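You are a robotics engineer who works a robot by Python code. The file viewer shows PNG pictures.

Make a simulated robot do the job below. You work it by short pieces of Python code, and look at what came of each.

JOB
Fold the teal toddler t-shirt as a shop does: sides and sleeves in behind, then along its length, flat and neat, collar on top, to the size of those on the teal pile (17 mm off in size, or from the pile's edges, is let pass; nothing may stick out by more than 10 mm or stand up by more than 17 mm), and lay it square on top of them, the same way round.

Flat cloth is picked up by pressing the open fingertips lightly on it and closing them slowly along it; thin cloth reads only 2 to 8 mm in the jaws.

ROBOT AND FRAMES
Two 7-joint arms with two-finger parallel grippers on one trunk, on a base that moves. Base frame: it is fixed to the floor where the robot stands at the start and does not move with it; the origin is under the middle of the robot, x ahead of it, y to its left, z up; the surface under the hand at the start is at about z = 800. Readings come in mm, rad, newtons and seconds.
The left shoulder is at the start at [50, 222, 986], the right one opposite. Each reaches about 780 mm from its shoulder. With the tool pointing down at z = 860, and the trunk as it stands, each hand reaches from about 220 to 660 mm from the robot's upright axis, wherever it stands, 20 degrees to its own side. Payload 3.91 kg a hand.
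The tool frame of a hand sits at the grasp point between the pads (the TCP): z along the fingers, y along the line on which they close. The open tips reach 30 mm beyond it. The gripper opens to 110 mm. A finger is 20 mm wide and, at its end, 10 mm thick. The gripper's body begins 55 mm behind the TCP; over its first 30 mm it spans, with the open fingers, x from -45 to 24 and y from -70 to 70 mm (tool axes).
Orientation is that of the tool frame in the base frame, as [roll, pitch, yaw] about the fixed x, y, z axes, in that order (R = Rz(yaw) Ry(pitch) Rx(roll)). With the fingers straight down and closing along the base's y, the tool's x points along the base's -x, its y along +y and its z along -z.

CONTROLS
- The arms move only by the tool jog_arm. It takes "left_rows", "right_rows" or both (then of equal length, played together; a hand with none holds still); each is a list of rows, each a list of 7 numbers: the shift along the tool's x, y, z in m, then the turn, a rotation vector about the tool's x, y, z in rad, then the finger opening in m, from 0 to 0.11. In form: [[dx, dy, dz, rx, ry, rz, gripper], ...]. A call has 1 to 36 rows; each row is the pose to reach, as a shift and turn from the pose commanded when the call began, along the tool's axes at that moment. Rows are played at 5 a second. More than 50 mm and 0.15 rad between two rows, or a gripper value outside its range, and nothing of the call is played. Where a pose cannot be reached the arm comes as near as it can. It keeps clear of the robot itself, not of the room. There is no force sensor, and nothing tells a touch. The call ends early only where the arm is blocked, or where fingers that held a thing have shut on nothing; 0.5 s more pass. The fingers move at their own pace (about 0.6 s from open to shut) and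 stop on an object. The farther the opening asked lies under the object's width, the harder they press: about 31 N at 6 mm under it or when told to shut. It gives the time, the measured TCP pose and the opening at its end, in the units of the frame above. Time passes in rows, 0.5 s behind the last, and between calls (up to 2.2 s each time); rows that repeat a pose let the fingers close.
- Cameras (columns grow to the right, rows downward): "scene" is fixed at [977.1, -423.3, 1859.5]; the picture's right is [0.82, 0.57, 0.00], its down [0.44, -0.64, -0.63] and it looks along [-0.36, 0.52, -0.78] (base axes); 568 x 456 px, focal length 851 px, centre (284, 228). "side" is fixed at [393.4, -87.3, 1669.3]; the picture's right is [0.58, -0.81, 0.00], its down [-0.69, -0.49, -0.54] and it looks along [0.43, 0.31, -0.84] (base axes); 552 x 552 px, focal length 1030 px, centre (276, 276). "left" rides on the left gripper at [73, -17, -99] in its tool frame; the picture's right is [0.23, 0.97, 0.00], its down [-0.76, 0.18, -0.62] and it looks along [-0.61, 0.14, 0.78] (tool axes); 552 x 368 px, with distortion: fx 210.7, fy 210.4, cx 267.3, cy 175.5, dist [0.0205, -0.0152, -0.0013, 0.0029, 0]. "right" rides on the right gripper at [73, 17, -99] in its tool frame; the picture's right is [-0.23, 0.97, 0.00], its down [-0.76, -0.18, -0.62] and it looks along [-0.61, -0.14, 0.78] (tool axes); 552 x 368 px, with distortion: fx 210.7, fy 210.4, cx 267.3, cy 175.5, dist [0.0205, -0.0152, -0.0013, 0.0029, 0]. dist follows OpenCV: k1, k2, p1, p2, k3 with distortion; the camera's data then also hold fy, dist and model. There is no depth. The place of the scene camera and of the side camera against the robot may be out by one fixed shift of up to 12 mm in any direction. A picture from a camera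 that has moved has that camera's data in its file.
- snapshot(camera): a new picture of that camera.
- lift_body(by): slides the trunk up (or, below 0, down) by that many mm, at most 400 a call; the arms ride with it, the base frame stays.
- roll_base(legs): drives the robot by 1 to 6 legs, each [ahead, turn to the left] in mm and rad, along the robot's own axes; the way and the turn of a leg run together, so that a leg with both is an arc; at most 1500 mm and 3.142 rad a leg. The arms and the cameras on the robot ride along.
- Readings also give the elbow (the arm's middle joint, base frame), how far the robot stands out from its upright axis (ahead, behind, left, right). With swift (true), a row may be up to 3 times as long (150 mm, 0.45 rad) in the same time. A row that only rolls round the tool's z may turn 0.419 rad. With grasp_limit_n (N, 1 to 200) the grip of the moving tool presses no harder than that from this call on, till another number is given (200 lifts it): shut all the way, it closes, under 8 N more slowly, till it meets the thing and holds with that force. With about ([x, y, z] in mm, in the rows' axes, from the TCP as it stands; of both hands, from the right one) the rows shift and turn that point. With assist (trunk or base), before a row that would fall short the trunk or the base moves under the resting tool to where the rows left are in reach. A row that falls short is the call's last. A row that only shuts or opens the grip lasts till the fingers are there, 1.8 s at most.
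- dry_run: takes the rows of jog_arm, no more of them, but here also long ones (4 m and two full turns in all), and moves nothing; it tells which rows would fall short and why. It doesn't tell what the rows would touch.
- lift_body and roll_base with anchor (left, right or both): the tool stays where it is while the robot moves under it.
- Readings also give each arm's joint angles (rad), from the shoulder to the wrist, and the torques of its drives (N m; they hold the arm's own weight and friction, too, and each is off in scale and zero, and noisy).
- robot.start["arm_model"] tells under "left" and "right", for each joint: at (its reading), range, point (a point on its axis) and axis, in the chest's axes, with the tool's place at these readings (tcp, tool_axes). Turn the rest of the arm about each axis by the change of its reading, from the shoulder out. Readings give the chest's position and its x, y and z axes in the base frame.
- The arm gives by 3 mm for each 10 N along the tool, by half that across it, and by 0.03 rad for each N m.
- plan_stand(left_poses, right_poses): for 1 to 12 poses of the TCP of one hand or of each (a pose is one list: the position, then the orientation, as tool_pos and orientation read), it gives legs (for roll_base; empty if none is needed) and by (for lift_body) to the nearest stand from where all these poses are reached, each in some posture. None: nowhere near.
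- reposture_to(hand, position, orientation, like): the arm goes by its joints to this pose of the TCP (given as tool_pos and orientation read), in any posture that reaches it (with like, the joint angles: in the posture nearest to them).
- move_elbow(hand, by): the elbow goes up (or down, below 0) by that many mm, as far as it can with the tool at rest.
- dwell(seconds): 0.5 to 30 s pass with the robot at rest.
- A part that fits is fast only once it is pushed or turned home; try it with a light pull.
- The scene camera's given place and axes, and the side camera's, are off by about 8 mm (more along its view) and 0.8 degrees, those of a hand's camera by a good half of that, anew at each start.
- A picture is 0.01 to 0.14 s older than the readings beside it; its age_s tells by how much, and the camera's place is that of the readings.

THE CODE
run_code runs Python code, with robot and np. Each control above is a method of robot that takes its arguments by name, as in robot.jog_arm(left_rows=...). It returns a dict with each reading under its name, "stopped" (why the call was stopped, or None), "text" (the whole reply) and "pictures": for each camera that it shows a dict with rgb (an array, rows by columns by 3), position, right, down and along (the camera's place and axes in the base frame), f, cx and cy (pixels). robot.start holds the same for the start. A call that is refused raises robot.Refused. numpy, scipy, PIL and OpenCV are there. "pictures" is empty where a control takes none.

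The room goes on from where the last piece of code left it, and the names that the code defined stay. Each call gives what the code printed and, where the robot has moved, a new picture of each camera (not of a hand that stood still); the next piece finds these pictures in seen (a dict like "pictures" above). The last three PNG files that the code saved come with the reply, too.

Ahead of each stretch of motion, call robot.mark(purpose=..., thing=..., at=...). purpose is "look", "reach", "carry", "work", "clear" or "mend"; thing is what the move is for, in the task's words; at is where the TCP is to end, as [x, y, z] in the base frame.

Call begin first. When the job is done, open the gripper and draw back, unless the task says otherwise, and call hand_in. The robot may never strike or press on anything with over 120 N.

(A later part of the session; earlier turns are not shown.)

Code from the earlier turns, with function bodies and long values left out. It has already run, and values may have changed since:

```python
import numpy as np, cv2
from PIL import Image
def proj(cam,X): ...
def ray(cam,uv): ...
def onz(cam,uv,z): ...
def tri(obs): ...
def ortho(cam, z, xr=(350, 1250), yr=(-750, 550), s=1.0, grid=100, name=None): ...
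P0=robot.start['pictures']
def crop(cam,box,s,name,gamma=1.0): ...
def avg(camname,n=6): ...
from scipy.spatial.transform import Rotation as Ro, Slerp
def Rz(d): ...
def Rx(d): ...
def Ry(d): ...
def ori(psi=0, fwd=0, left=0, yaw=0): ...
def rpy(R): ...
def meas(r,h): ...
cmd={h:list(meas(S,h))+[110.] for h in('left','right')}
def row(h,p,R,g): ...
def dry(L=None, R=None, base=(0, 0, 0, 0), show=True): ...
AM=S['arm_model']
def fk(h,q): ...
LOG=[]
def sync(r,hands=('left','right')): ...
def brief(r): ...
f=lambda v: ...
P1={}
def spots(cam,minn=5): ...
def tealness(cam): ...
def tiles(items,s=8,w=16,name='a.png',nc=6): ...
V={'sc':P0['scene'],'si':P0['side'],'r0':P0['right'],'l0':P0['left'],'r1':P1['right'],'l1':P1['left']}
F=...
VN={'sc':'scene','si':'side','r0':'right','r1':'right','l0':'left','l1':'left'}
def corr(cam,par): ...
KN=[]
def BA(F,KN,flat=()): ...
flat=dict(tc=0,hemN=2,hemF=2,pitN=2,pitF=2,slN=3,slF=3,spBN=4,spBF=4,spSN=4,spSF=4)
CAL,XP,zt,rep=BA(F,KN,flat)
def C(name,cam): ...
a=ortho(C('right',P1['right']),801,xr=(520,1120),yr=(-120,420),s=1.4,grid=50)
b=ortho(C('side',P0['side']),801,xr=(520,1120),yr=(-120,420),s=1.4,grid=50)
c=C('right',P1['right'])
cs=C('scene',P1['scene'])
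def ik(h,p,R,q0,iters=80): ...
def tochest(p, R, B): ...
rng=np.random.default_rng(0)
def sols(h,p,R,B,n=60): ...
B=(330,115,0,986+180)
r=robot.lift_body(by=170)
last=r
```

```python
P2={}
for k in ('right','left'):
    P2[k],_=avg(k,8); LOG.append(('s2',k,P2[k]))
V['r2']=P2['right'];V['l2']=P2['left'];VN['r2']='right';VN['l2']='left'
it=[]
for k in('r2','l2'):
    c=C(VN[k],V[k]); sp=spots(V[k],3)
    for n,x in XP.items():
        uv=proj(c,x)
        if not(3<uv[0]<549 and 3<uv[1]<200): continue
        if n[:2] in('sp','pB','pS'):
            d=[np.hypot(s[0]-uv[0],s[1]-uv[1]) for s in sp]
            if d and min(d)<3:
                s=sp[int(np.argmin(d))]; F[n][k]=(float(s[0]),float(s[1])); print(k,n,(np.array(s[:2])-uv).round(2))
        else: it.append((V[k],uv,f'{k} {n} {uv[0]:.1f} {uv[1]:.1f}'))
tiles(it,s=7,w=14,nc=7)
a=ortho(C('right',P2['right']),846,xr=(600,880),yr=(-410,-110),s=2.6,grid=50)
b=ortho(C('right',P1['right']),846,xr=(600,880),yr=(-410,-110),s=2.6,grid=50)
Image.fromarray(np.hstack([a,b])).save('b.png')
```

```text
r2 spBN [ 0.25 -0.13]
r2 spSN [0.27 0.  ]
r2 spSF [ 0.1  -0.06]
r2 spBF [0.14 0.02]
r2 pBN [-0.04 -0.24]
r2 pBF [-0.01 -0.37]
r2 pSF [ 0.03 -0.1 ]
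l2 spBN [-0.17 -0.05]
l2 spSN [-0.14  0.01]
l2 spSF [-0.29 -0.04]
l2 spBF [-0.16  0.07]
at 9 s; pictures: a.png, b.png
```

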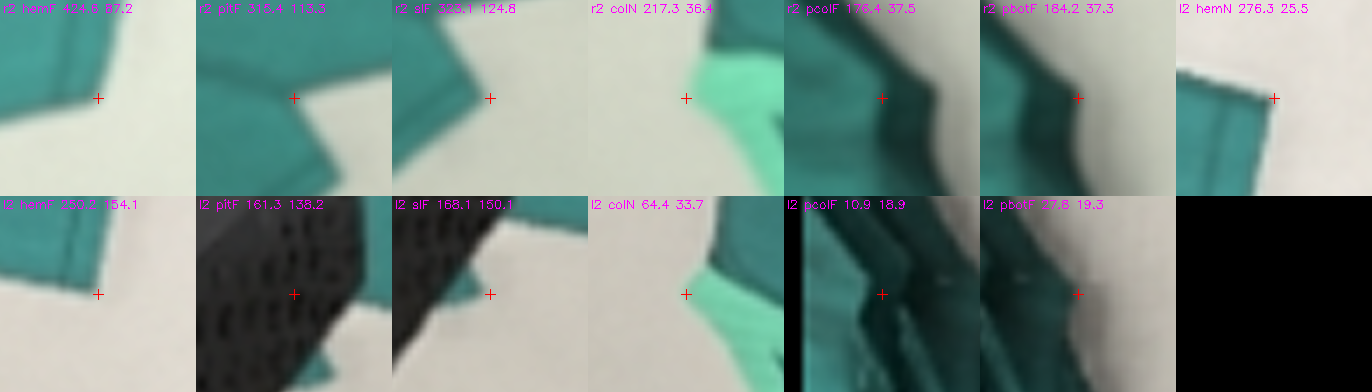

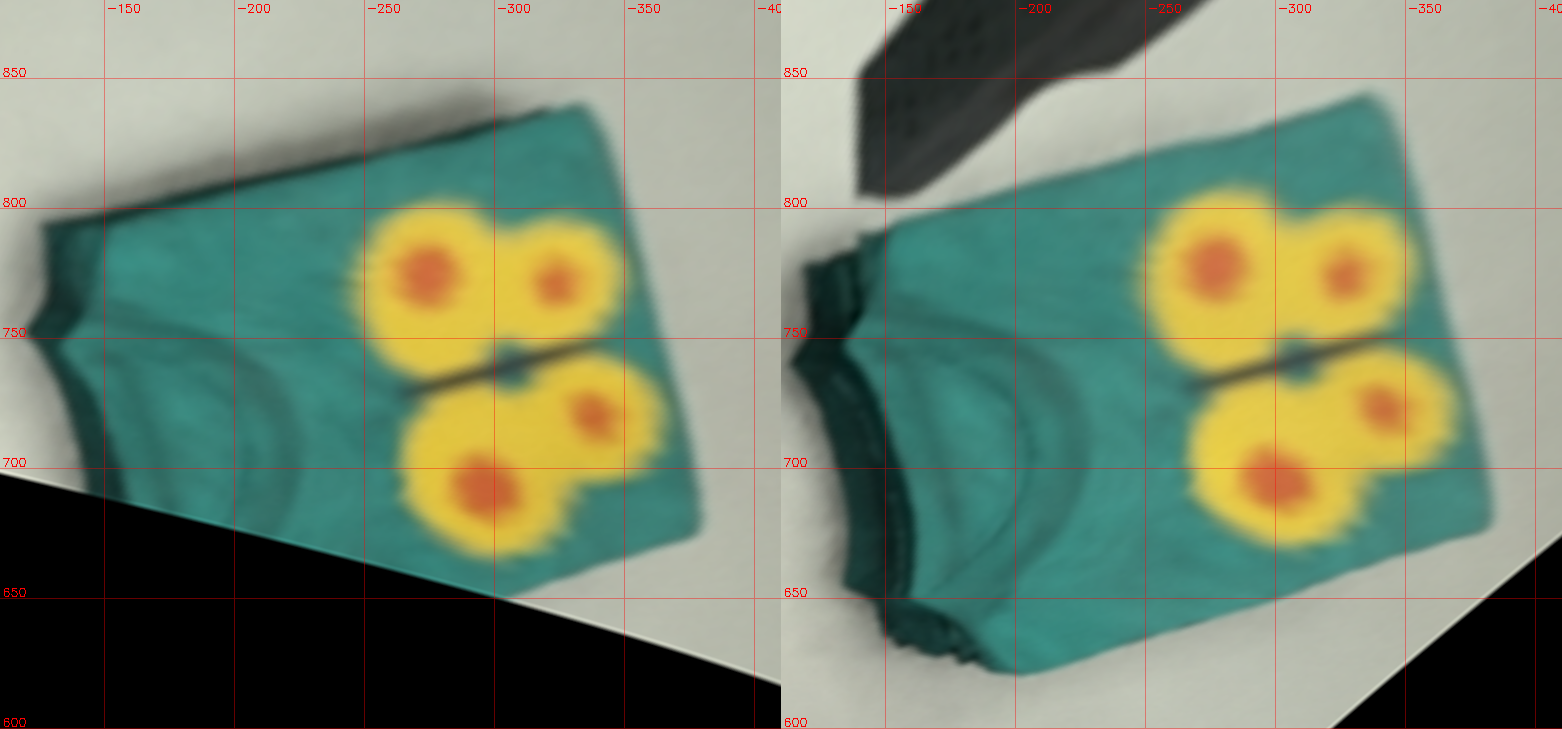

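```python
F['hemN']['l2']=(276.1,25.6);F['hemF']['l2']=(250.2,154.0);F['hemF']['r2']=(424.6,87.2)
CAL,XP,zt,rep=BA(F,KN,flat);print(zt,{n:x.round(1).tolist() for n,x in XP.items()})
def stand(r): return (r['chest position'][0],r['chest position'][1],np.degrees(np.arctan2(r['chest axes'][0][1],r['chest axes'][0][0])),r['chest position'][2])
B=stand(last);print(B)
tg={'left':([910,372,940],ori(-90),[1.45,0.5,-1.5,0.9,1.45,-1.4,-1.2]),'right':([914,-24,940],ori(90),[1.45,0.25,-1.5,0.8,1.4,-1.4,-1.05])}
for h,(p,R,q0) in tg.items():
    q,ok=ik(h,*tochest(p,R,B),q0); print(h,ok,q.round(2),fk(h,q)[2][3].round())
    robot.mark(purpose='reach',thing='teal toddler t-shirt, far fold line at the '+('hem' if h=='left' else 'shoulder'),at=list(p))
    try:
        r=robot.reposture_to(hand=h,position=list(map(float,p)),orientation=rpy(R),like=q.tolist()); brief(r)
        cmd[h][0]=np.array(p,float);cmd[h][1]=R;last=r
    except robot.Refused as e: print('refused',e)
```

```text
sd zt 1.0458350399001195
797.4102580972368 {'hemN': [652.1, 382.6, 799.7], 'hemF': [983.4, 387.0, 799.3], 'pitN': [653.7, 119.5, 799.7], 'pitF': [988.3, 123.4, 799.4], 'slN': [617.6, 135.4, 800.9], 'slF': [1025.4, 140.9, 800.5], 'tc': [516.8, 586.4, 797.3], 'colN': [769.8, -66.8, 798.1], 'spBN': [778.6, 77.3, 801.1], 'spSN': [793.8, 125.5, 801.2], 'spSF': [847.8, 126.2, 801.0], 'spBF': [863.7, 78.2, 801.4], 'pBN': [693.7, -290.5, 855.9], 'pBF': [774.1, -270.1, 853.4], 'pSF': [770.9, -319.5, 853.2], 'pcolN': [650.7, -159.3, 845.5], 'pcolF': [751.0, -136.4, 843.5], 'pbotN': [658.1, -159.0, 799.6], 'pbotF': [754.8, -134.4, 804.9]}
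(331.1, 115.4, np.float64(-0.1088618500778896), 1155.2)
left True [ 1.49  0.57 -1.5   1.02  1.5  -1.56 -1.12] [311. 366. -20.]
{'stopped': None, 'clock': 14.0, 'left_tool_pos': [910.5, 371.7, 940.1], 'left_orientation': [-3.14, 0.0, 1.572], 'left_grip_width': 109.8, 'left_joint angles': [1.494, 0.565, -1.51, 1.016, 1.506, -1.553, -1.117], 'left_joint torques': [15.56, 0.97, 2.67, 0.38, 0.0, -0.07, -0.02], 'left_elbow': [643.0, 479.0, 1137.0], 'right_tool_pos': [821.2, 28.3, 1242.3], 'right_orientation': [-3.142, 0.0, 3.14], 'right_grip_width': 109.8, 'right_joint angles': [2.396, 0.14, -2.157, 0.963, -0.684, 1.747, -2.487], 'right_joint torques': [12.62, 1.01, 2.19, -4.01, -0.04, -0.02, -0.01], 'right_elbow': [590.0, -132.0, 1366.0], 'trunk travel left (down, up)': [-398.0, 85.0], 'robot x, y, heading': [331.3, 115.2, 0.002], 'stands out': [650.0, 290.0, 430.0, 320.0], 'chest position': [331.0, 115.4, 1155.6]}
right True [ 1.48  0.3  -1.48  0.94  1.47 -1.57 -0.94] [ 339. -292.  -23.]
{'stopped': None, 'clock': 19.3, 'left_tool_pos': [909.7, 371.8, 940.3], 'left_orientation': [-3.14, 0.0, 1.574], 'left_grip_width': 109.8, 'left_joint angles': [1.494, 0.569, -1.51, 1.023, 1.506, -1.555, -1.114], 'left_joint torques': [15.92, 0.25, 2.49, 0.02, -0.01, -0.09, -0.04], 'left_elbow': [643.0, 480.0, 1137.0], 'right_tool_pos': [914.3, -23.5, 940.0], 'right_orientation': [-3.138, -0.003, -1.571], 'right_grip_width': 109.8, 'right_joint angles': [1.445, 0.297, -1.398, 0.939, 1.391, -1.607, -0.944], 'right_joint torques': [16.22, 0.03, 3.82, 0.74, -0.07, -0.07, 0.04], 'right_elbow': [669.0, -176.0, 1123.0], 'trunk travel left (down, up)': [-398.0, 85.0], 'robot x, y, heading': [331.3, 115.3, 0.002], 'stands out': [650.0, 290.0, 430.0, 360.0], 'chest position': [331.0, 115.3, 1155.5]}
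at 19 s; pictures: scene, right, left, side
```

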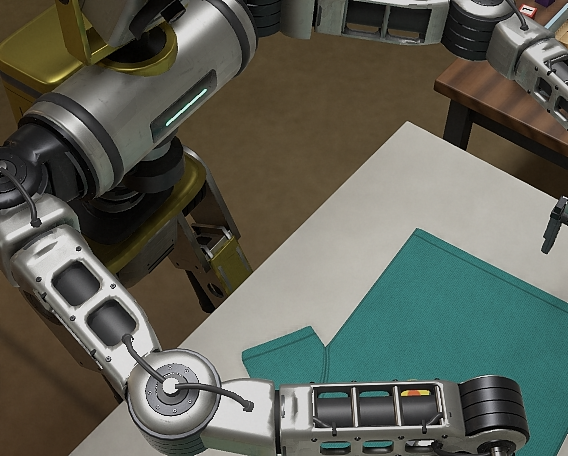

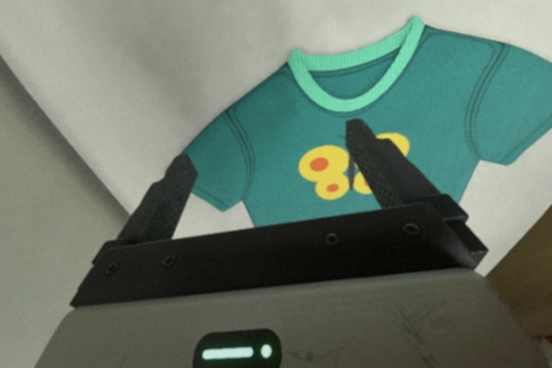

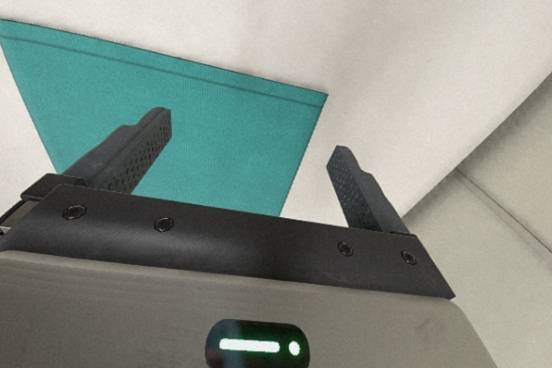

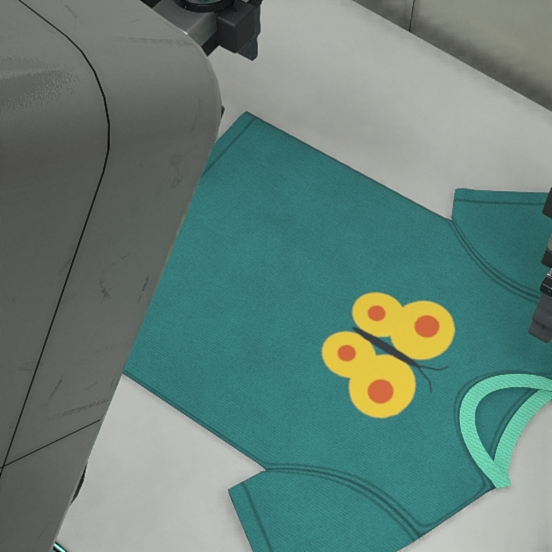

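```python
P3={}
for k in ('right','left'):
    P3[k],_=avg(k,6); LOG.append(('s3',k,P3[k]))
V['r3']=P3['right'];V['l3']=P3['left'];VN['r3']='right';VN['l3']='left'
it=[]
for k in('r3','l3'):
    c=C(VN[k],V[k]); sp=spots(V[k],3)
    for n,x in XP.items():
        uv=proj(c,x)
        if not(-3<uv[0]<549 and 3<uv[1]<215): continue
        if n[:2] in('sp',):
            d=[np.hypot(s[0]-uv[0],s[1]-uv[1]) for s in sp]
            if d and min(d)<4:
                s=sp[int(np.argmin(d))]; F[n][k]=(float(s[0]),float(s[1])); print(k,n,(np.array(s[:2])-uv).round(2))
        else: it.append((V[k],uv,f'{k} {n} {uv[0]:.1f} {uv[1]:.1f}'))
tiles(it,s=7,w=14,nc=7)
a=ortho(C('left',P3['left']),801,xr=(800,1060),yr=(220,420),s=3,grid=20)
b=ortho(C('right',P3['right']),801,xr=(800,1060),yr=(-90,110),s=3,grid=20)
Image.fromarray(np.hstack([a,b])).save('b.png')
def Wp(x,z,tilt,g,yl=372,yr=-24):
    # x,z of the fingertips
    out=[]
    for y,psi in((yl,-90),(yr,90)):
        R=ori(psi,fwd=tilt); out.append((np.array([x,y,z])-30*R[:,2],R,g))
    return out
seq=[Wp(912,798,0,56),Wp(912,798,0,0),Wp(930,950,15,0),Wp(970,1080,35,0),Wp(1005,1160,50,0),Wp(900,1080,50,0),Wp(790,1010,45,0),Wp(700,920,40,0),Wp(640,850,38,0),Wp(620,812,35,0),Wp(590,830,35,24),Wp(620,950,25,60)]
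r=dry([s[0] for s in seq],[s[1] for s in seq]);print(r)
```

```text
r3 spSF [-0.6   0.74]
r3 spBF [-0.86  0.75]
left hand would fall short: row 8, 9, 10, 11, 12 (row 8: joint 4 at its end (1 is at the shoulder); short by 62.0 mm and 0.052 rad; the last pose is in reach with the trunk moved by -200.0 mm; with assist the robot looks for a place from which the rows are in reach)
right hand would fall short: row 8, 9, 10, 11, 12 (row 8: joint 4 at its end (1 is at the shoulder); short by 29.0 mm and 0.017 rad; the last pose is in reach with the trunk moved by -150.0 mm; with assist the robot looks for a place from which the rows are in reach)
{'stopped': None, 'text': 'left hand would fall short: row 8, 9, 10, 11, 12 (row 8: joint 4 at its end (1 is at the shoulder); short by 62.0 mm and 0.052 rad; the last pose is in reach with the trunk moved by -200.0 mm; with assist the robot looks for a place from which the rows are in reach)\nright hand would fall short: row 8, 9, 10, 11, 12 (row 8: joint 4 at its end (1 is at the shoulder); short by 29.0 mm and 0.017 rad; the last pose is in reach with the trunk moved by -150.0 mm; with assist the robot looks for a place from which the rows are in reach)', 'left hand would fall short': 'row 8, 9, 10, 11, 12 (row 8: joint 4 at its end (1 is at the shoulder); short by 62.0 mm and 0.052 rad; the last pose is in reach with the trunk moved by -200.0 mm; with assist the robot looks for a place from which the rows are in reach)', 'right hand would fall short': 'row 8, 9, 10, 11, 12 (row 8: joint 4 at its end (1 is at the shoulder); short by 29.0 mm and 0.017 rad; the last pose is in reach with the trunk moved by -150.0 mm; with assist the robot looks for a place from which the rows are in reach)', 'pictures': {}}
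at 19 s; pictures: scene, side, a.png, b.png
```

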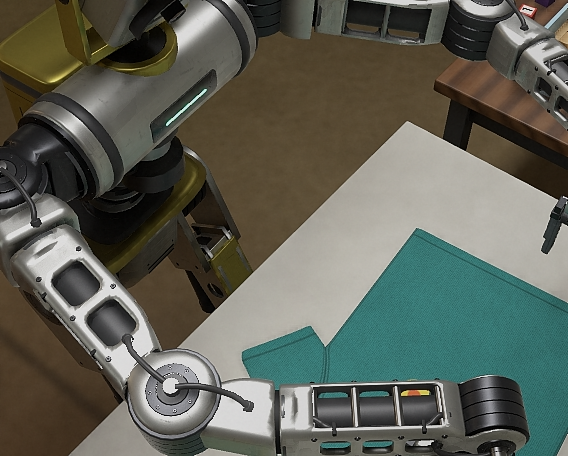

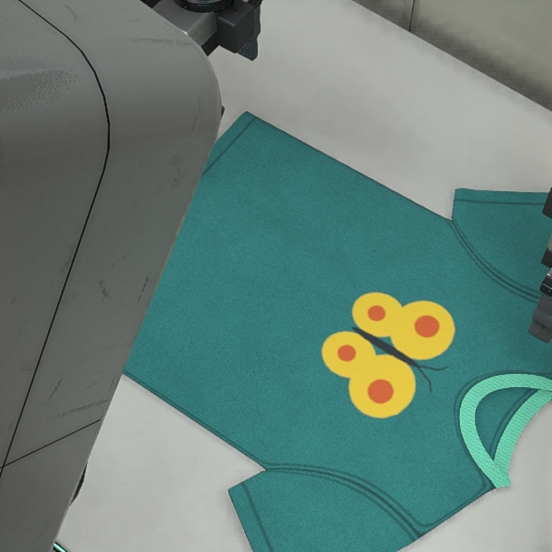

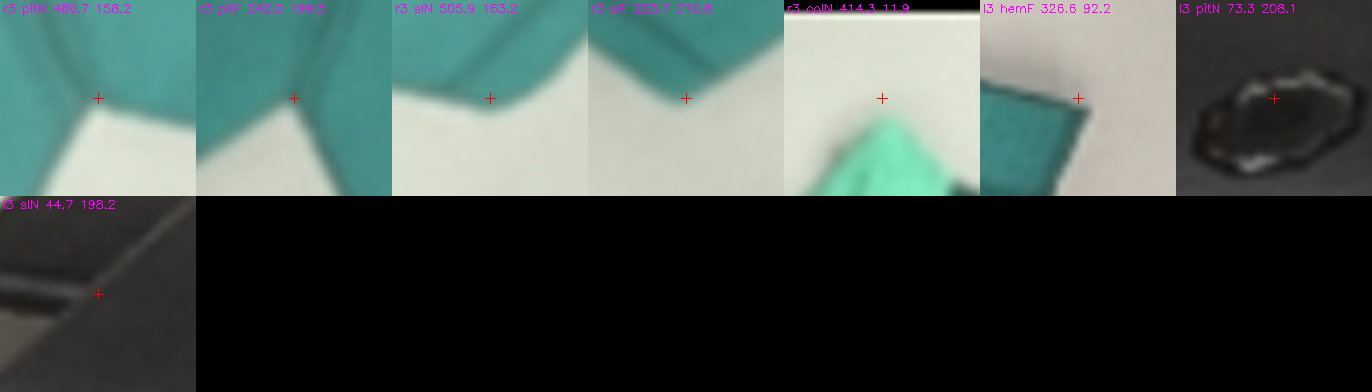

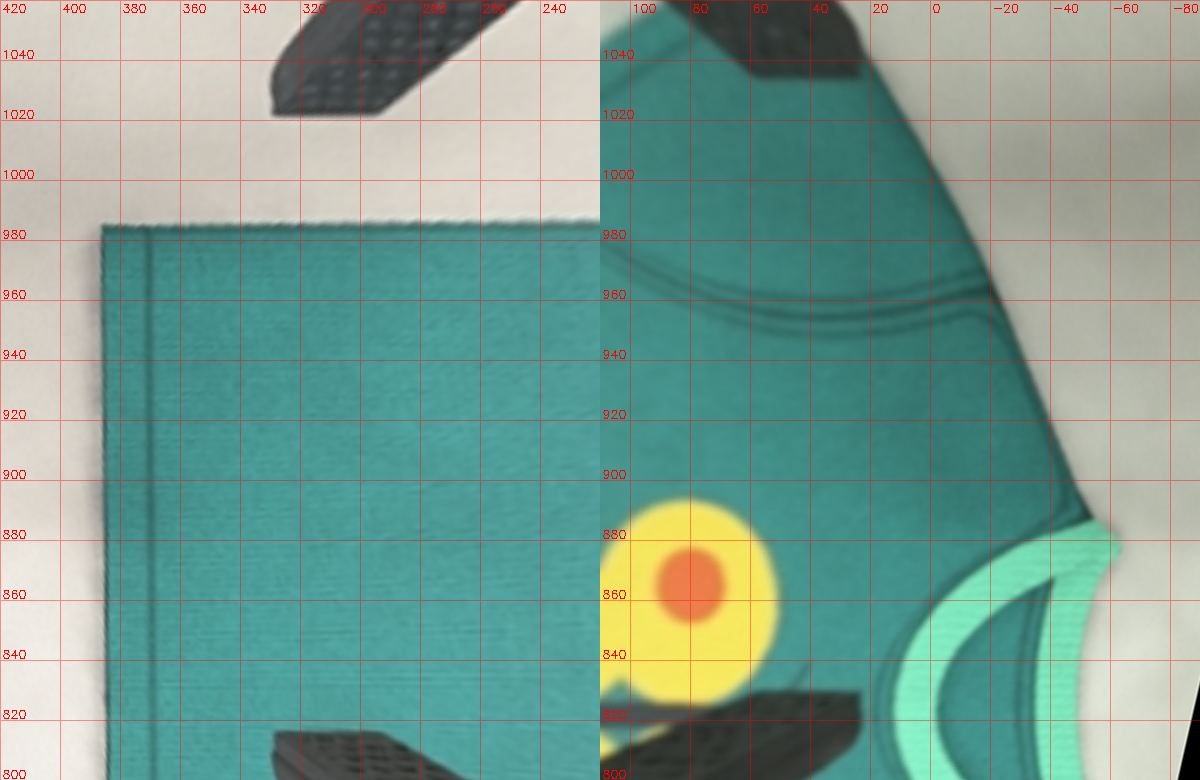

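```python
F['pitN']['r3']=(479.6,158.8);F['pitF']['r3']=(211.8,200.2);F['slN']['r3']=(506.5,165.2);F['slF']['r3']=(223.2,212.0);F['hemF']['l3']=(328.1,93.6)
CAL,XP,zt,rep=BA(F,KN,flat);print(zt,{n:x.round(1).tolist() for n,x in XP.items()})
print({k:v.tolist() for k,v in rep.items() if k[1] in('r3','l3')})
def interp(h,W,steps):
    # W: list of (p,R,g); steps: rows per segment ; smooth path through the points
    from scipy.interpolate import PchipInterpolator
    from scipy.spatial.transform import RotationSpline
    pts=[cmd[h]]+list(W); t=np.r_[0,np.cumsum(steps)]; tt=np.arange(1,t[-1]+1)
    p=PchipInterpolator(t,np.array([np.array(w[0],float) for w in pts]))(tt)
    R=Slerp(t,Ro.from_matrix([w[1] for w in pts]))(tt).as_matrix()
    g=np.interp(tt,t,[w[2] for w in pts])
    return [(p[i],R[i],g[i]) for i in range(len(tt))]
def play(L=None,R=None,check=True,quiet=False,**kw):
    global last
    rows={}
    for h,W in(('left',L),('right',R)):
        if W is not None: rows[h+'_rows']=[row(h,*w) for w in W]
    if check:
        d=robot.dry_run(**rows)
        if 'short' in d['text'] and any('fall short' in k for k in d): print('DRY:',d['text']); raise RuntimeError('dry run fails')
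    r=robot.jog_arm(**rows,**kw); last=r
    for h,W in(('left',L),('right',R)):
        if W is not None:
            p,Rm=meas(r,h)
            if not quiet: print(h,'at',p,'err',(p-W[-1][0]).round(1),'rot',Ro.from_matrix(Rm@W[-1][1].T).as_rotvec().round(3),'grip',r[h+'_grip_width'],'q',r[h+'_joint angles'],'tq',r[h+'_joint torques'])
            cmd[h]=[np.array(W[-1][0],float),W[-1][1],W[-1][2]]
    if r['stopped'] or not quiet: print('stopped',r['stopped'],'chest',r['chest position'],'t',r['clock'])
    if r['stopped']: print(r['text'])
    return r
def go(L=None,R=None,steps=None,**kw):
    return play(interp('left',L,steps) if L else None,interp('right',R,steps) if R else None,**kw)
def tipw(x,y,z,R,g): return (np.array([x,y,z],float)-30*R[:,2],R,g)
robot.mark(purpose='reach',thing='teal toddler t-shirt, far fold line at hem and shoulder',at=[910,372,832])
r=go([tipw(910.5,372,802,ori(-90),56)],[tipw(915,-23,802,ori(90),56)],[7])
```

```text
sd zt 0.8714032343101105
798.1258021241188 {'hemN': [652.2, 382.8, 800.5], 'hemF': [984.1, 387.2, 800.5], 'pitN': [654.1, 120.1, 800.1], 'pitF': [991.2, 124.3, 799.1], 'slN': [617.5, 136.0, 802.3], 'slF': [1026.0, 141.7, 801.6], 'tc': [516.6, 586.3, 797.9], 'colN': [770.4, -66.1, 798.3], 'spBN': [779.0, 78.0, 801.6], 'spSN': [794.2, 126.2, 801.9], 'spSF': [848.2, 126.9, 801.9], 'spBF': [864.3, 79.0, 802.0], 'pBN': [694.5, -289.8, 855.5], 'pBF': [775.0, -269.4, 853.1], 'pSF': [771.8, -318.7, 852.8], 'pcolN': [651.4, -158.6, 845.3], 'pcolF': [751.5, -135.6, 843.5], 'pbotN': [658.8, -158.2, 799.4], 'pbotF': [755.4, -133.6, 805.0]}
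{('hemF', 'l3'): [-0.5, -0.9], ('pitN', 'r3'): [0.3, -0.1], ('pitF', 'r3'): [28.1, -0.2], ('slN', 'r3'): [-0.5, -1.1], ('slF', 'r3'): [-0.3, -0.4], ('spSF', 'r3'): [0.0, -0.1], ('spBF', 'r3'): [0.1, -0.1]}
left at [909.9 372.1 833. ] err [-0.6  0.1  1. ] rot [ 0.005 -0.002  0.003] grip 55.9 q [1.302, 0.501, -1.518, 0.888, 1.429, -1.363, -1.168] tq [14.93, 1.3, 2.01, 0.83, -0.07, 0.02, 0.02]
right at [915.6 -22.8 832.5] err [0.6 0.2 0.5] rot [-0.002  0.002 -0.002] grip 55.9 q [1.283, 0.218, -1.454, 0.763, 1.337, -1.408, -1.025] tq [15.08, -0.61, 2.43, 1.04, -0.09, 0.06, 0.01]
stopped None chest [330.6, 115.3, 1155.6] t 21.1
at 21 s; pictures: scene, right, left, side
```

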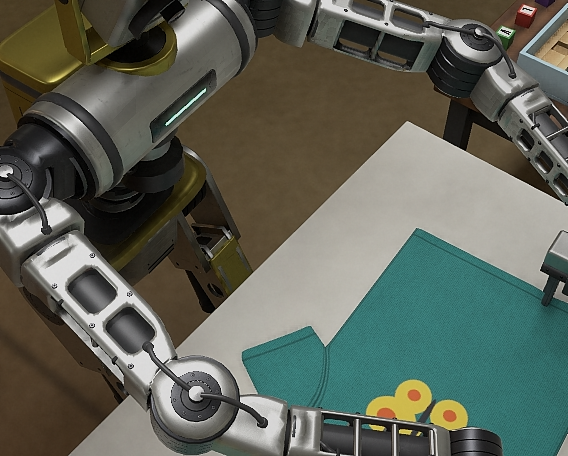

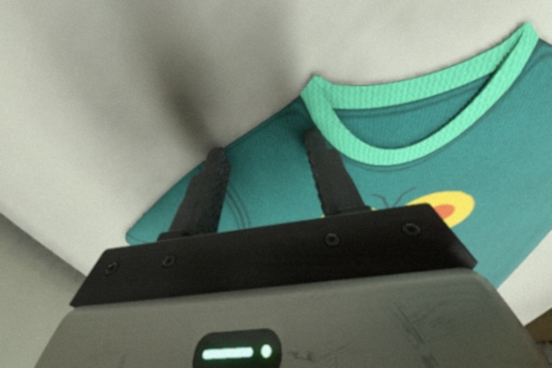

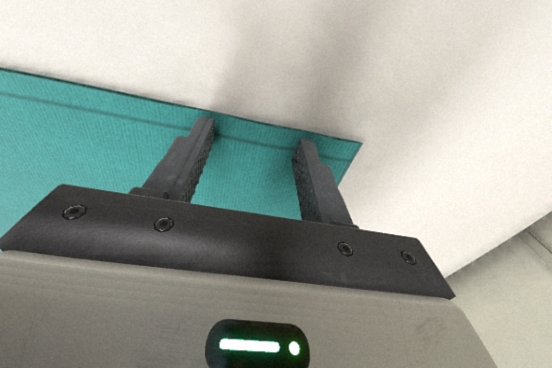

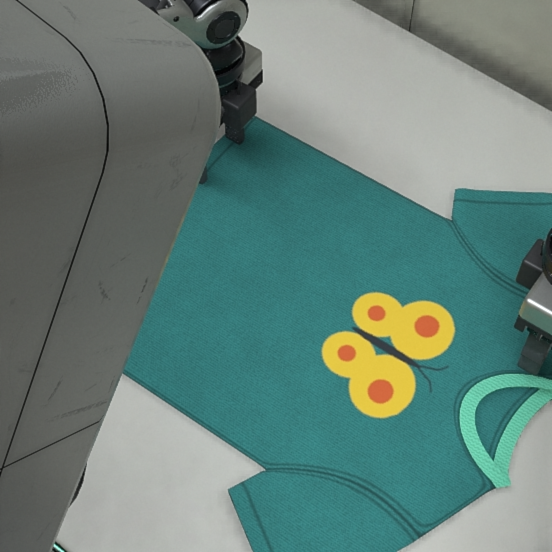

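```python
F['pitF']['r3']=(241.8,200.2)
CAL,XP,zt,rep=BA(F,KN,flat);print(zt)
r=go([tipw(910.5,372,797,ori(-90),56)],[tipw(915,-23,797,ori(90),56)],[2])
a=crop(r['pictures']['left'],(170,90,390,220),3.5,None);b=crop(r['pictures']['right'],(160,60,380,190),3.5,None)
Image.fromarray(np.hstack([a,b])).save('a.png')
```

```text
sd zt 0.8715708590484229
798.228677578456
left at [909.8 372.2 832.1] err [-0.7  0.2  5.1] rot [ 0.005 -0.004  0.003] grip 55.9 q [1.299, 0.496, -1.517, 0.881, 1.428, -1.36, -1.171] tq [11.09, -0.15, 1.04, 0.03, -0.02, 0.36, -0.08]
right at [915.6 -23.  832. ] err [0.6 0.  5. ] rot [ 0.     0.    -0.002] grip 55.9 q [1.281, 0.215, -1.452, 0.754, 1.335, -1.405, -1.03] tq [11.32, -1.14, 1.73, 0.55, -0.03, 0.22, -0.05]
stopped None chest [329.6, 115.2, 1155.8] t 21.7
Traceback (most recent call last):
  File "code17", line 5, in <module>
    a=crop(r['pictures']['left'],(170,90,390,220),3.5,None);b=crop(r['pictures']['right'],(160,60,380,190),3.5,None)
           ~~~~~~~~~~~~~^^^^^^^^
KeyError: 'left'
at 22 s; pictures: scene, side
```

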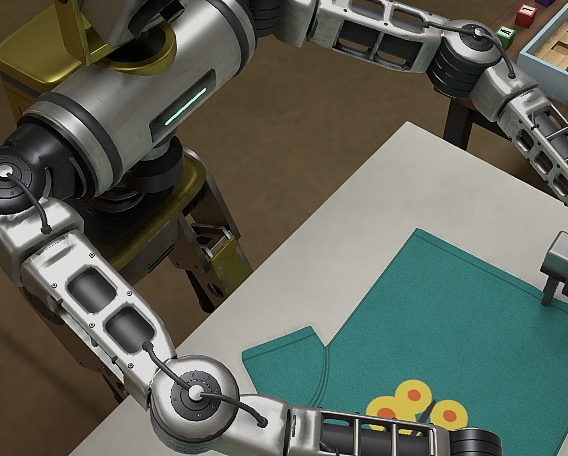

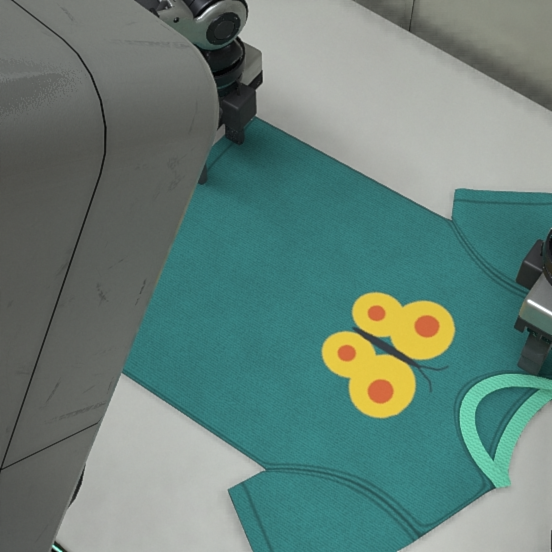

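```python
def look(names=('left','right'),n=3,tag=None):
    out={}
    for k in names:
        out[k],_=avg(k,n)
        if tag: LOG.append((tag,k,out[k]))
    return out
robot.mark(purpose='work',thing='teal toddler t-shirt: pinch the far fold line',at=[910,372,829])
gs=[50,44,38,32,26,20,14,7,0,0]
r=play([tipw(910.5,372,798.5,ori(-90),g) for g in gs],[tipw(915,-23,798.5,ori(90),g) for g in gs])
Q=look()
a=crop(Q['left'],(150,70,390,220),3.2,None);b=crop(Q['right'],(150,50,390,200),3.2,None)
Image.fromarray(np.hstack([a,b])).save('a.png')
```

```text
left at [910.2 371.6 832.1] err [-0.3 -0.4  3.6] rot [-0.002 -0.009  0.   ] grip 4.2 q [1.311, 0.501, -1.548, 0.887, 1.456, -1.34, -1.173] tq [12.0, 1.62, 0.84, -0.19, -0.13, -0.18, -0.03]
right at [915.4 -22.7 832.1] err [0.4 0.3 3.6] rot [ 0.003 -0.006 -0.   ] grip 3.4 q [1.276, 0.222, -1.447, 0.768, 1.33, -1.4, -1.026] tq [11.81, -0.54, 1.36, 0.59, 0.02, -0.19, 0.0]
stopped None chest [330.0, 115.2, 1156.8] t 26.4
at 26 s; pictures: scene, right, left, side, a.png
```

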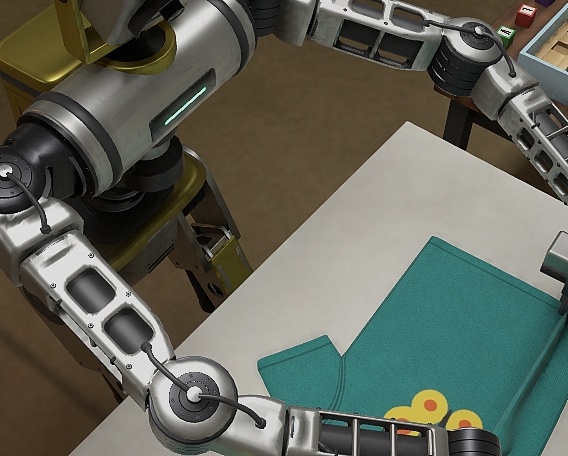

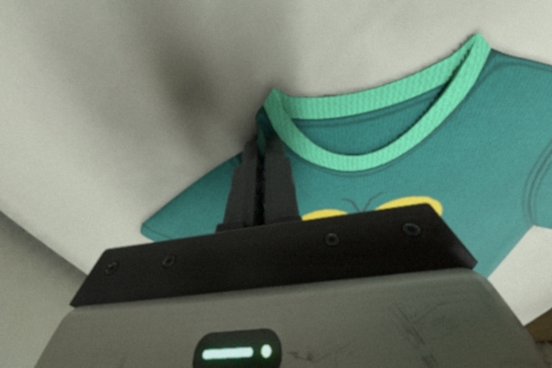

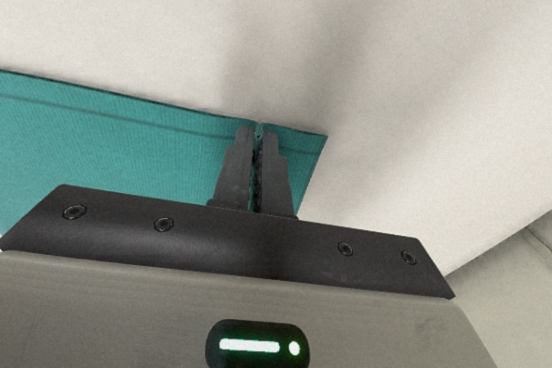

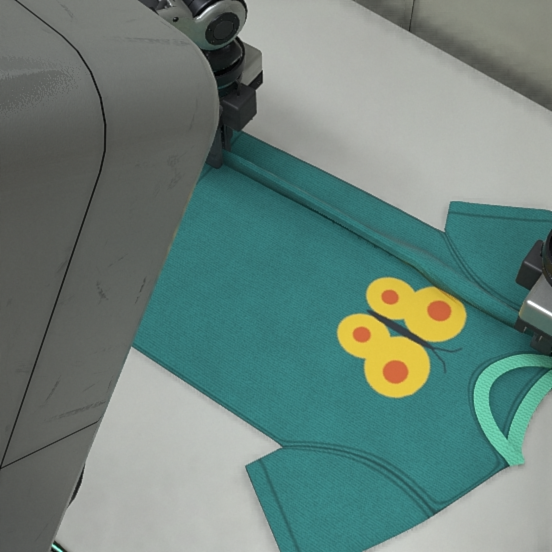

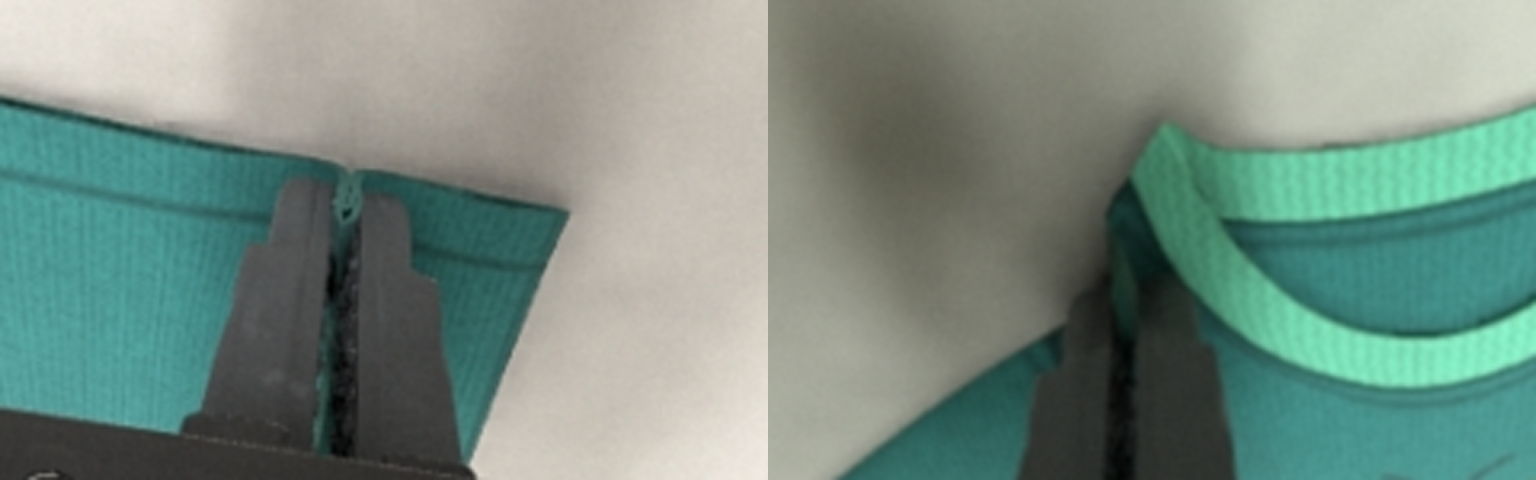

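```python
def both(x,z,tilt,g=0,yl=372,yr=-23,dxl=-2,dxr=2):
    return tipw(x+dxl,yl,z,ori(-90,fwd=tilt),g),tipw(x+dxr,yr,z,ori(90,fwd=tilt),g)
def gob(seq,steps,**kw): return go([s[0] for s in seq],[s[1] for s in seq],steps,**kw)
robot.mark(purpose='work',thing='teal toddler t-shirt: lift it by the fold line to turn it over',at=[925,372,1180])
r=gob([both(912.5,830,0),both(914,920,10)],[2,4])
```

```text
left at [906.7 372.1 949.2] err [-0.1  0.1 -0.3] rot [-0.002 -0.     0.   ] grip 4.2 q [1.496, 0.7, -1.508, 1.281, 1.415, -1.421, -0.983] tq [14.69, 0.02, 3.11, -0.26, -0.13, 0.1, -0.08]
right at [911.1 -22.6 949.5] err [ 0.3  0.4 -0. ] rot [-0.002  0.004  0.002] grip 3.4 q [1.449, 0.415, -1.421, 1.204, 1.309, -1.503, -0.798] tq [15.2, 0.07, 4.47, 0.74, -0.26, 0.18, 0.04]
stopped None chest [331.3, 115.4, 1155.5] t 28.2
at 28 s; pictures: scene, right, left, side
```

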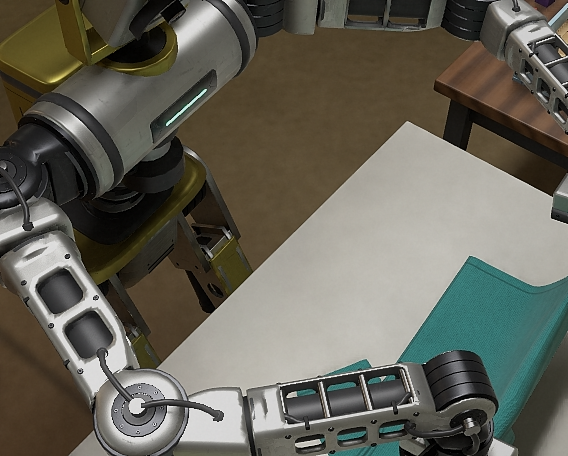

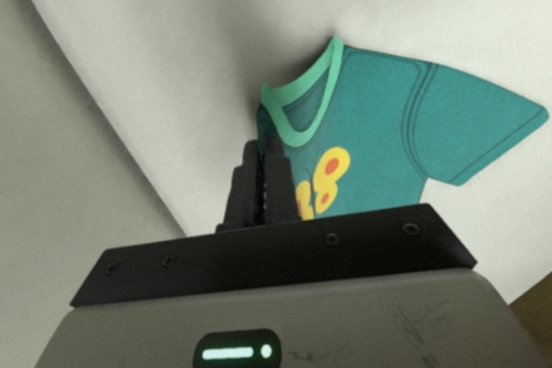

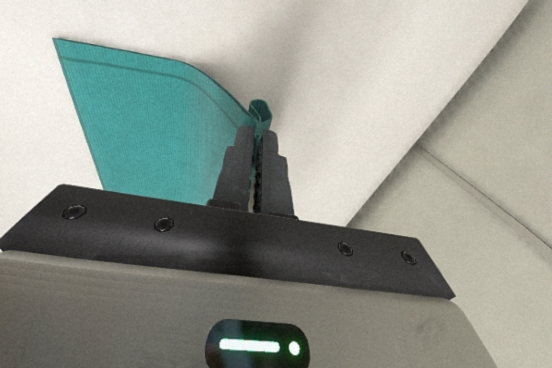

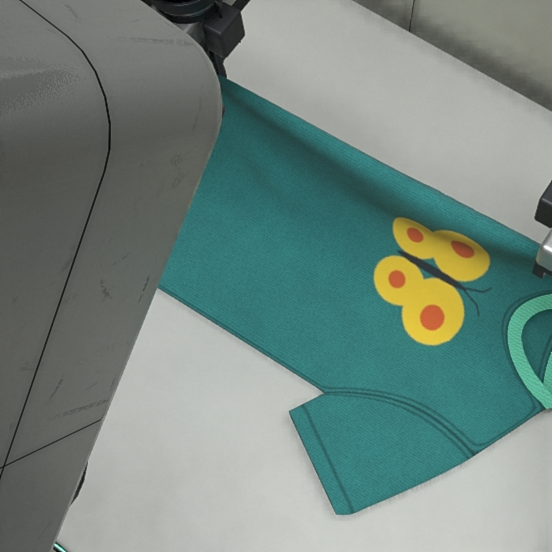

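```python
r=gob([both(925,1040,28),both(950,1155,48)],[4,5])
seq=[both(950,1155,48),both(900,1115,48),both(830,1075,46),both(740,1005,42),both(675,940,36),both(630,880,33),both(600,835,33),both(577,811,35),both(540,822,35,24),both(560,930,20,60)]
for bx in(-110,-130,-150):
    print(bx);dry([s[0] for s in seq],[s[1] for s in seq],base=(bx,0,0,0))
```

```text
left at [ 925.7  371.4 1174.9] err [-0.  -0.6 -0.2] rot [-0.     0.002  0.   ] grip 3.8 q [1.773, 0.873, -1.37, 1.634, 1.145, -1.311, -0.792] tq [12.7, -1.16, 3.42, -0.82, -0.9, 0.63, -0.02]
right at [ 930.4  -23.  1174.8] err [ 0.7  0.  -0.3] rot [ 0.003  0.    -0.   ] grip 3.4 q [1.752, 0.565, -1.344, 1.576, 1.025, -1.429, -0.585] tq [13.97, -0.07, 5.54, -0.65, -0.78, 0.37, 0.02]
stopped None chest [331.2, 115.3, 1156.7] t 31.6
-110
left hand would fall short: row 9, 10 (row 9: joint 4 at its end (1 is at the shoulder); short by 11.0 mm and 0.0 rad; the last pose is in reach with the trunk moved by 50.0 mm; with assist the robot looks for a place from which the rows are in reach)
right hand would fall short: row 10 (row 10: joint 4 at its end (1 is at the shoulder); short by 87.0 mm and 0.192 rad; another posture of the arm reaches the last pose; with assist the robot looks for a place from which the rows are in reach)
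-130
left hand would fall short: row 10 (row 10: joint 4 at its end (1 is at the shoulder); short by 96.0 mm and 0.209 rad; another posture of the arm reaches the last pose; with assist the robot looks for a place from which the rows are in reach)
-150
every row is in reach
at 32 s; pictures: scene, right, left, side
```

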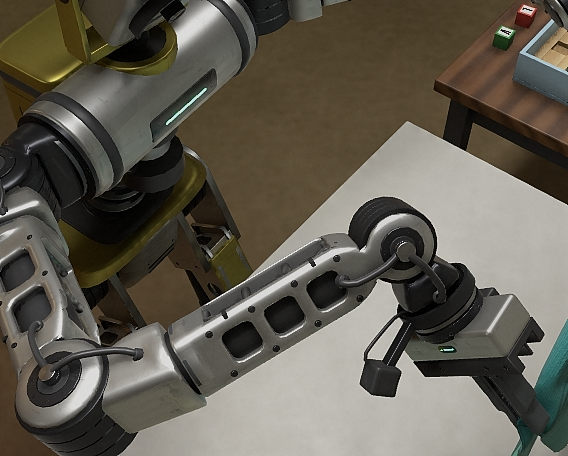

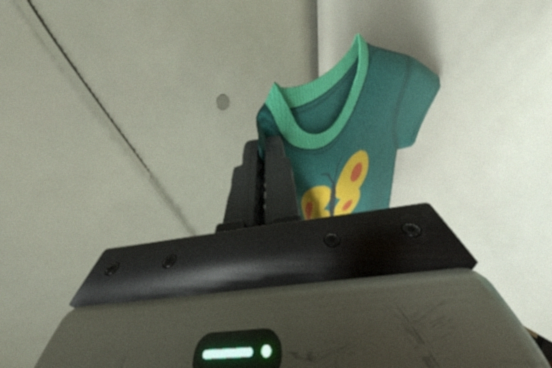

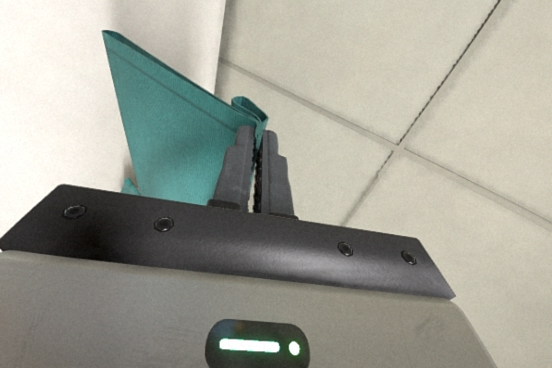

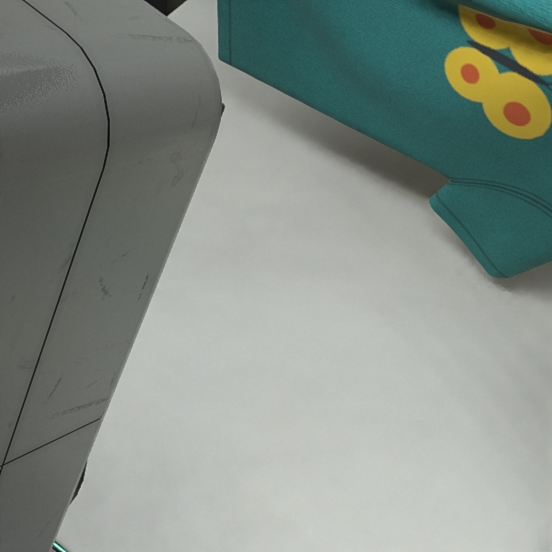

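```python
Q=look(('left','right','side'),3)
print(tri([(C('right',Q['right']),np.array([440,82.])),(C('side',Q['side']),np.array([503,278.]))]))
print(tri([(C('left',Q['left']),np.array([102.5,30.])),(C('side',Q['side']),np.array([219,60.]))]))
print(tri([(C('right',Q['right']),np.array([415,145.])),(C('side',Q['side']),np.array([429,201.]))]))
a=crop(Q['left'],(80,10,320,220),3.2,None);b=crop(Q['right'],(220,10,460,220),3.2,None)
Image.fromarray(np.hstack([a,b])).save('a.png')
```

```text
(array([935.14325641,  41.96307165, 835.99999334]), [array([ 1.3, -1.4]), array([-1., -2.])])
(array([940.83622413, 383.22834874, 920.46890534]), [array([-2. , -1.2]), array([ 1.5, -1. ])])
(array([939.36533433, 132.13801538, 877.33530818]), [array([-1.6,  1.1]), array([0.5, 2.8])])
at 33 s; pictures: a.png
```

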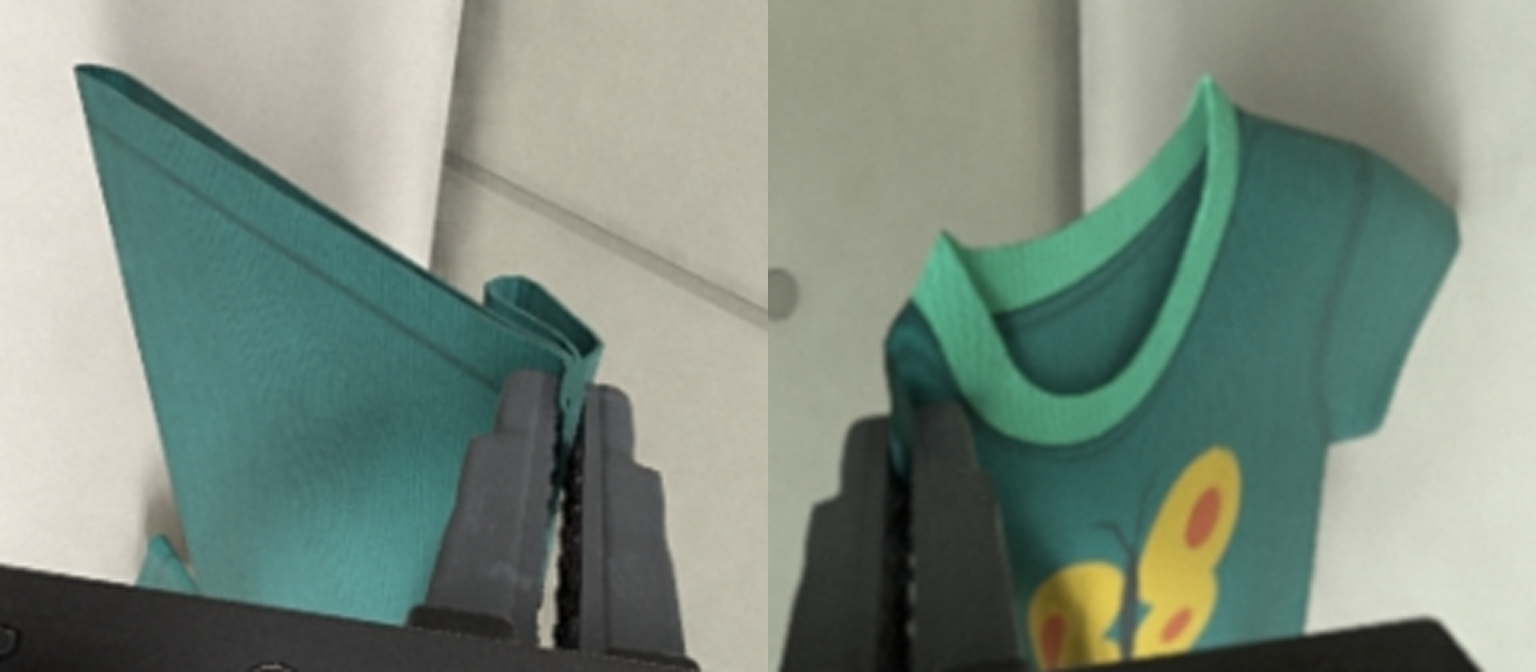

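```python
robot.mark(purpose='work',thing='teal toddler t-shirt: lay it face down with the first side folded in',at=[573,372,836])
r=robot.roll_base(legs=[[-145,0]],anchor='both'); brief(r); last=r
for h in('left','right'): print(h,meas(r,h)[0]-cmd[h][0])
```

```text
{'stopped': None, 'clock': 36.6, 'left_tool_pos': [928.4, 371.6, 1175.0], 'left_orientation': [2.306, 0.0, 1.571], 'left_grip_width': 3.8, 'left_joint angles': [1.754, 0.372, -1.323, 0.649, 1.192, -1.091, -1.276], 'left_joint torques': [17.44, 0.14, 1.6, 1.08, -0.43, 0.87, -0.02], 'left_elbow': [519.0, 427.0, 1213.0], 'right_tool_pos': [933.6, -23.2, 1175.2], 'right_orientation': [-2.304, 0.005, -1.569], 'right_grip_width': 3.4, 'right_joint angles': [1.763, 0.082, -1.292, 0.482, 1.072, -1.1, -1.143], 'right_joint torques': [17.16, -0.32, 1.61, 0.77, -0.49, 0.82, 0.02], 'right_elbow': [531.0, -112.0, 1219.0], 'trunk travel left (down, up)': [-399.0, 84.0], 'robot x, y, heading': [185.8, 116.6, 0.005], 'stands out': [780.0, 290.0, 380.0, 290.0], 'chest position': [189.4, 115.6, 1156.7]}
left [ 2.69434476 -0.4        -0.07391819]
right [ 3.89434476 -0.2         0.12608181]
at 37 s; pictures: scene, right, left, side
```

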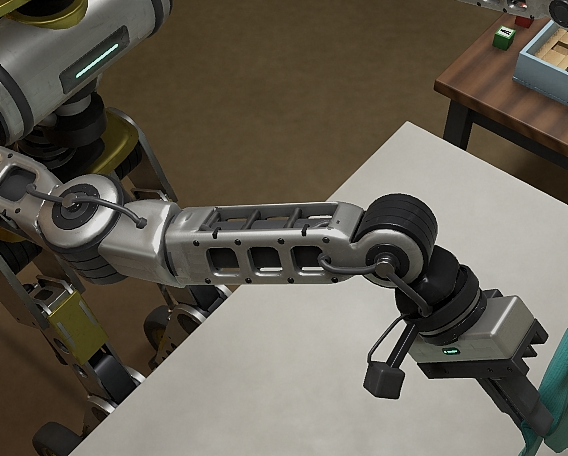

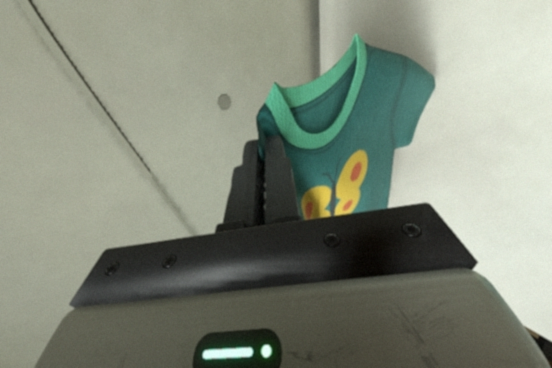

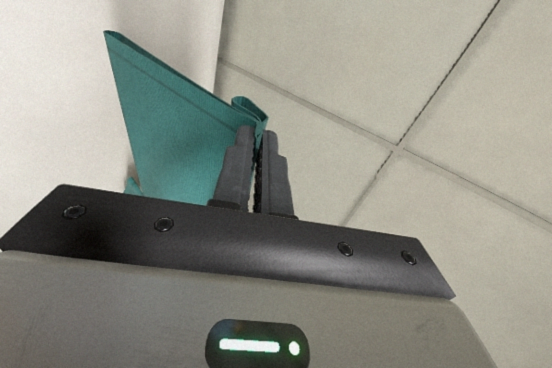

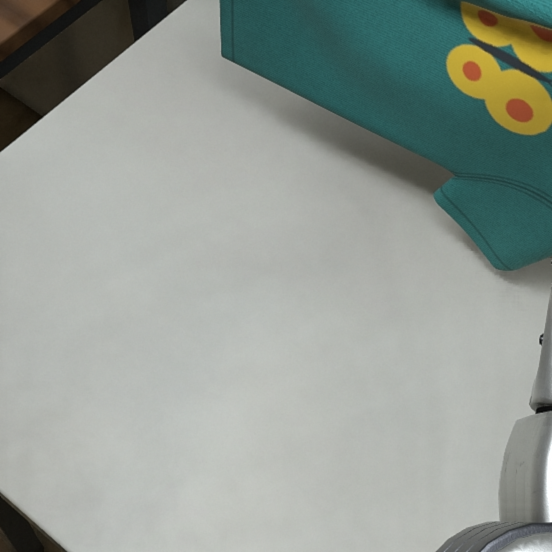

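```python
for h in('left','right'): cmd[h][0]=meas(last,h)[0]
r=gob([both(946,1137,48),both(908,1119,48),both(828,1070,46),both(760,1018,43)],[1,2,3,3])
```

```text
left at [ 738.4  372.  1040.8] err [0.9 0.  0.9] rot [ 0.002 -0.002  0.003] grip 3.8 q [1.541, 1.023, -1.447, 1.909, 0.983, -1.21, -0.595] tq [11.75, 0.8, 3.64, -0.71, -0.68, 0.44, -0.07]
right at [ 741.1  -22.2 1040.3] err [-0.4  0.8  0.4] rot [ 0.002 -0.007 -0.   ] grip 3.4 q [1.522, 0.679, -1.428, 1.861, 0.867, -1.395, -0.372] tq [12.27, 0.27, 5.41, -0.44, -0.67, 0.24, -0.04]
stopped None chest [189.3, 115.7, 1153.2] t 40.1
at 40 s; pictures: scene, right, left, side
```

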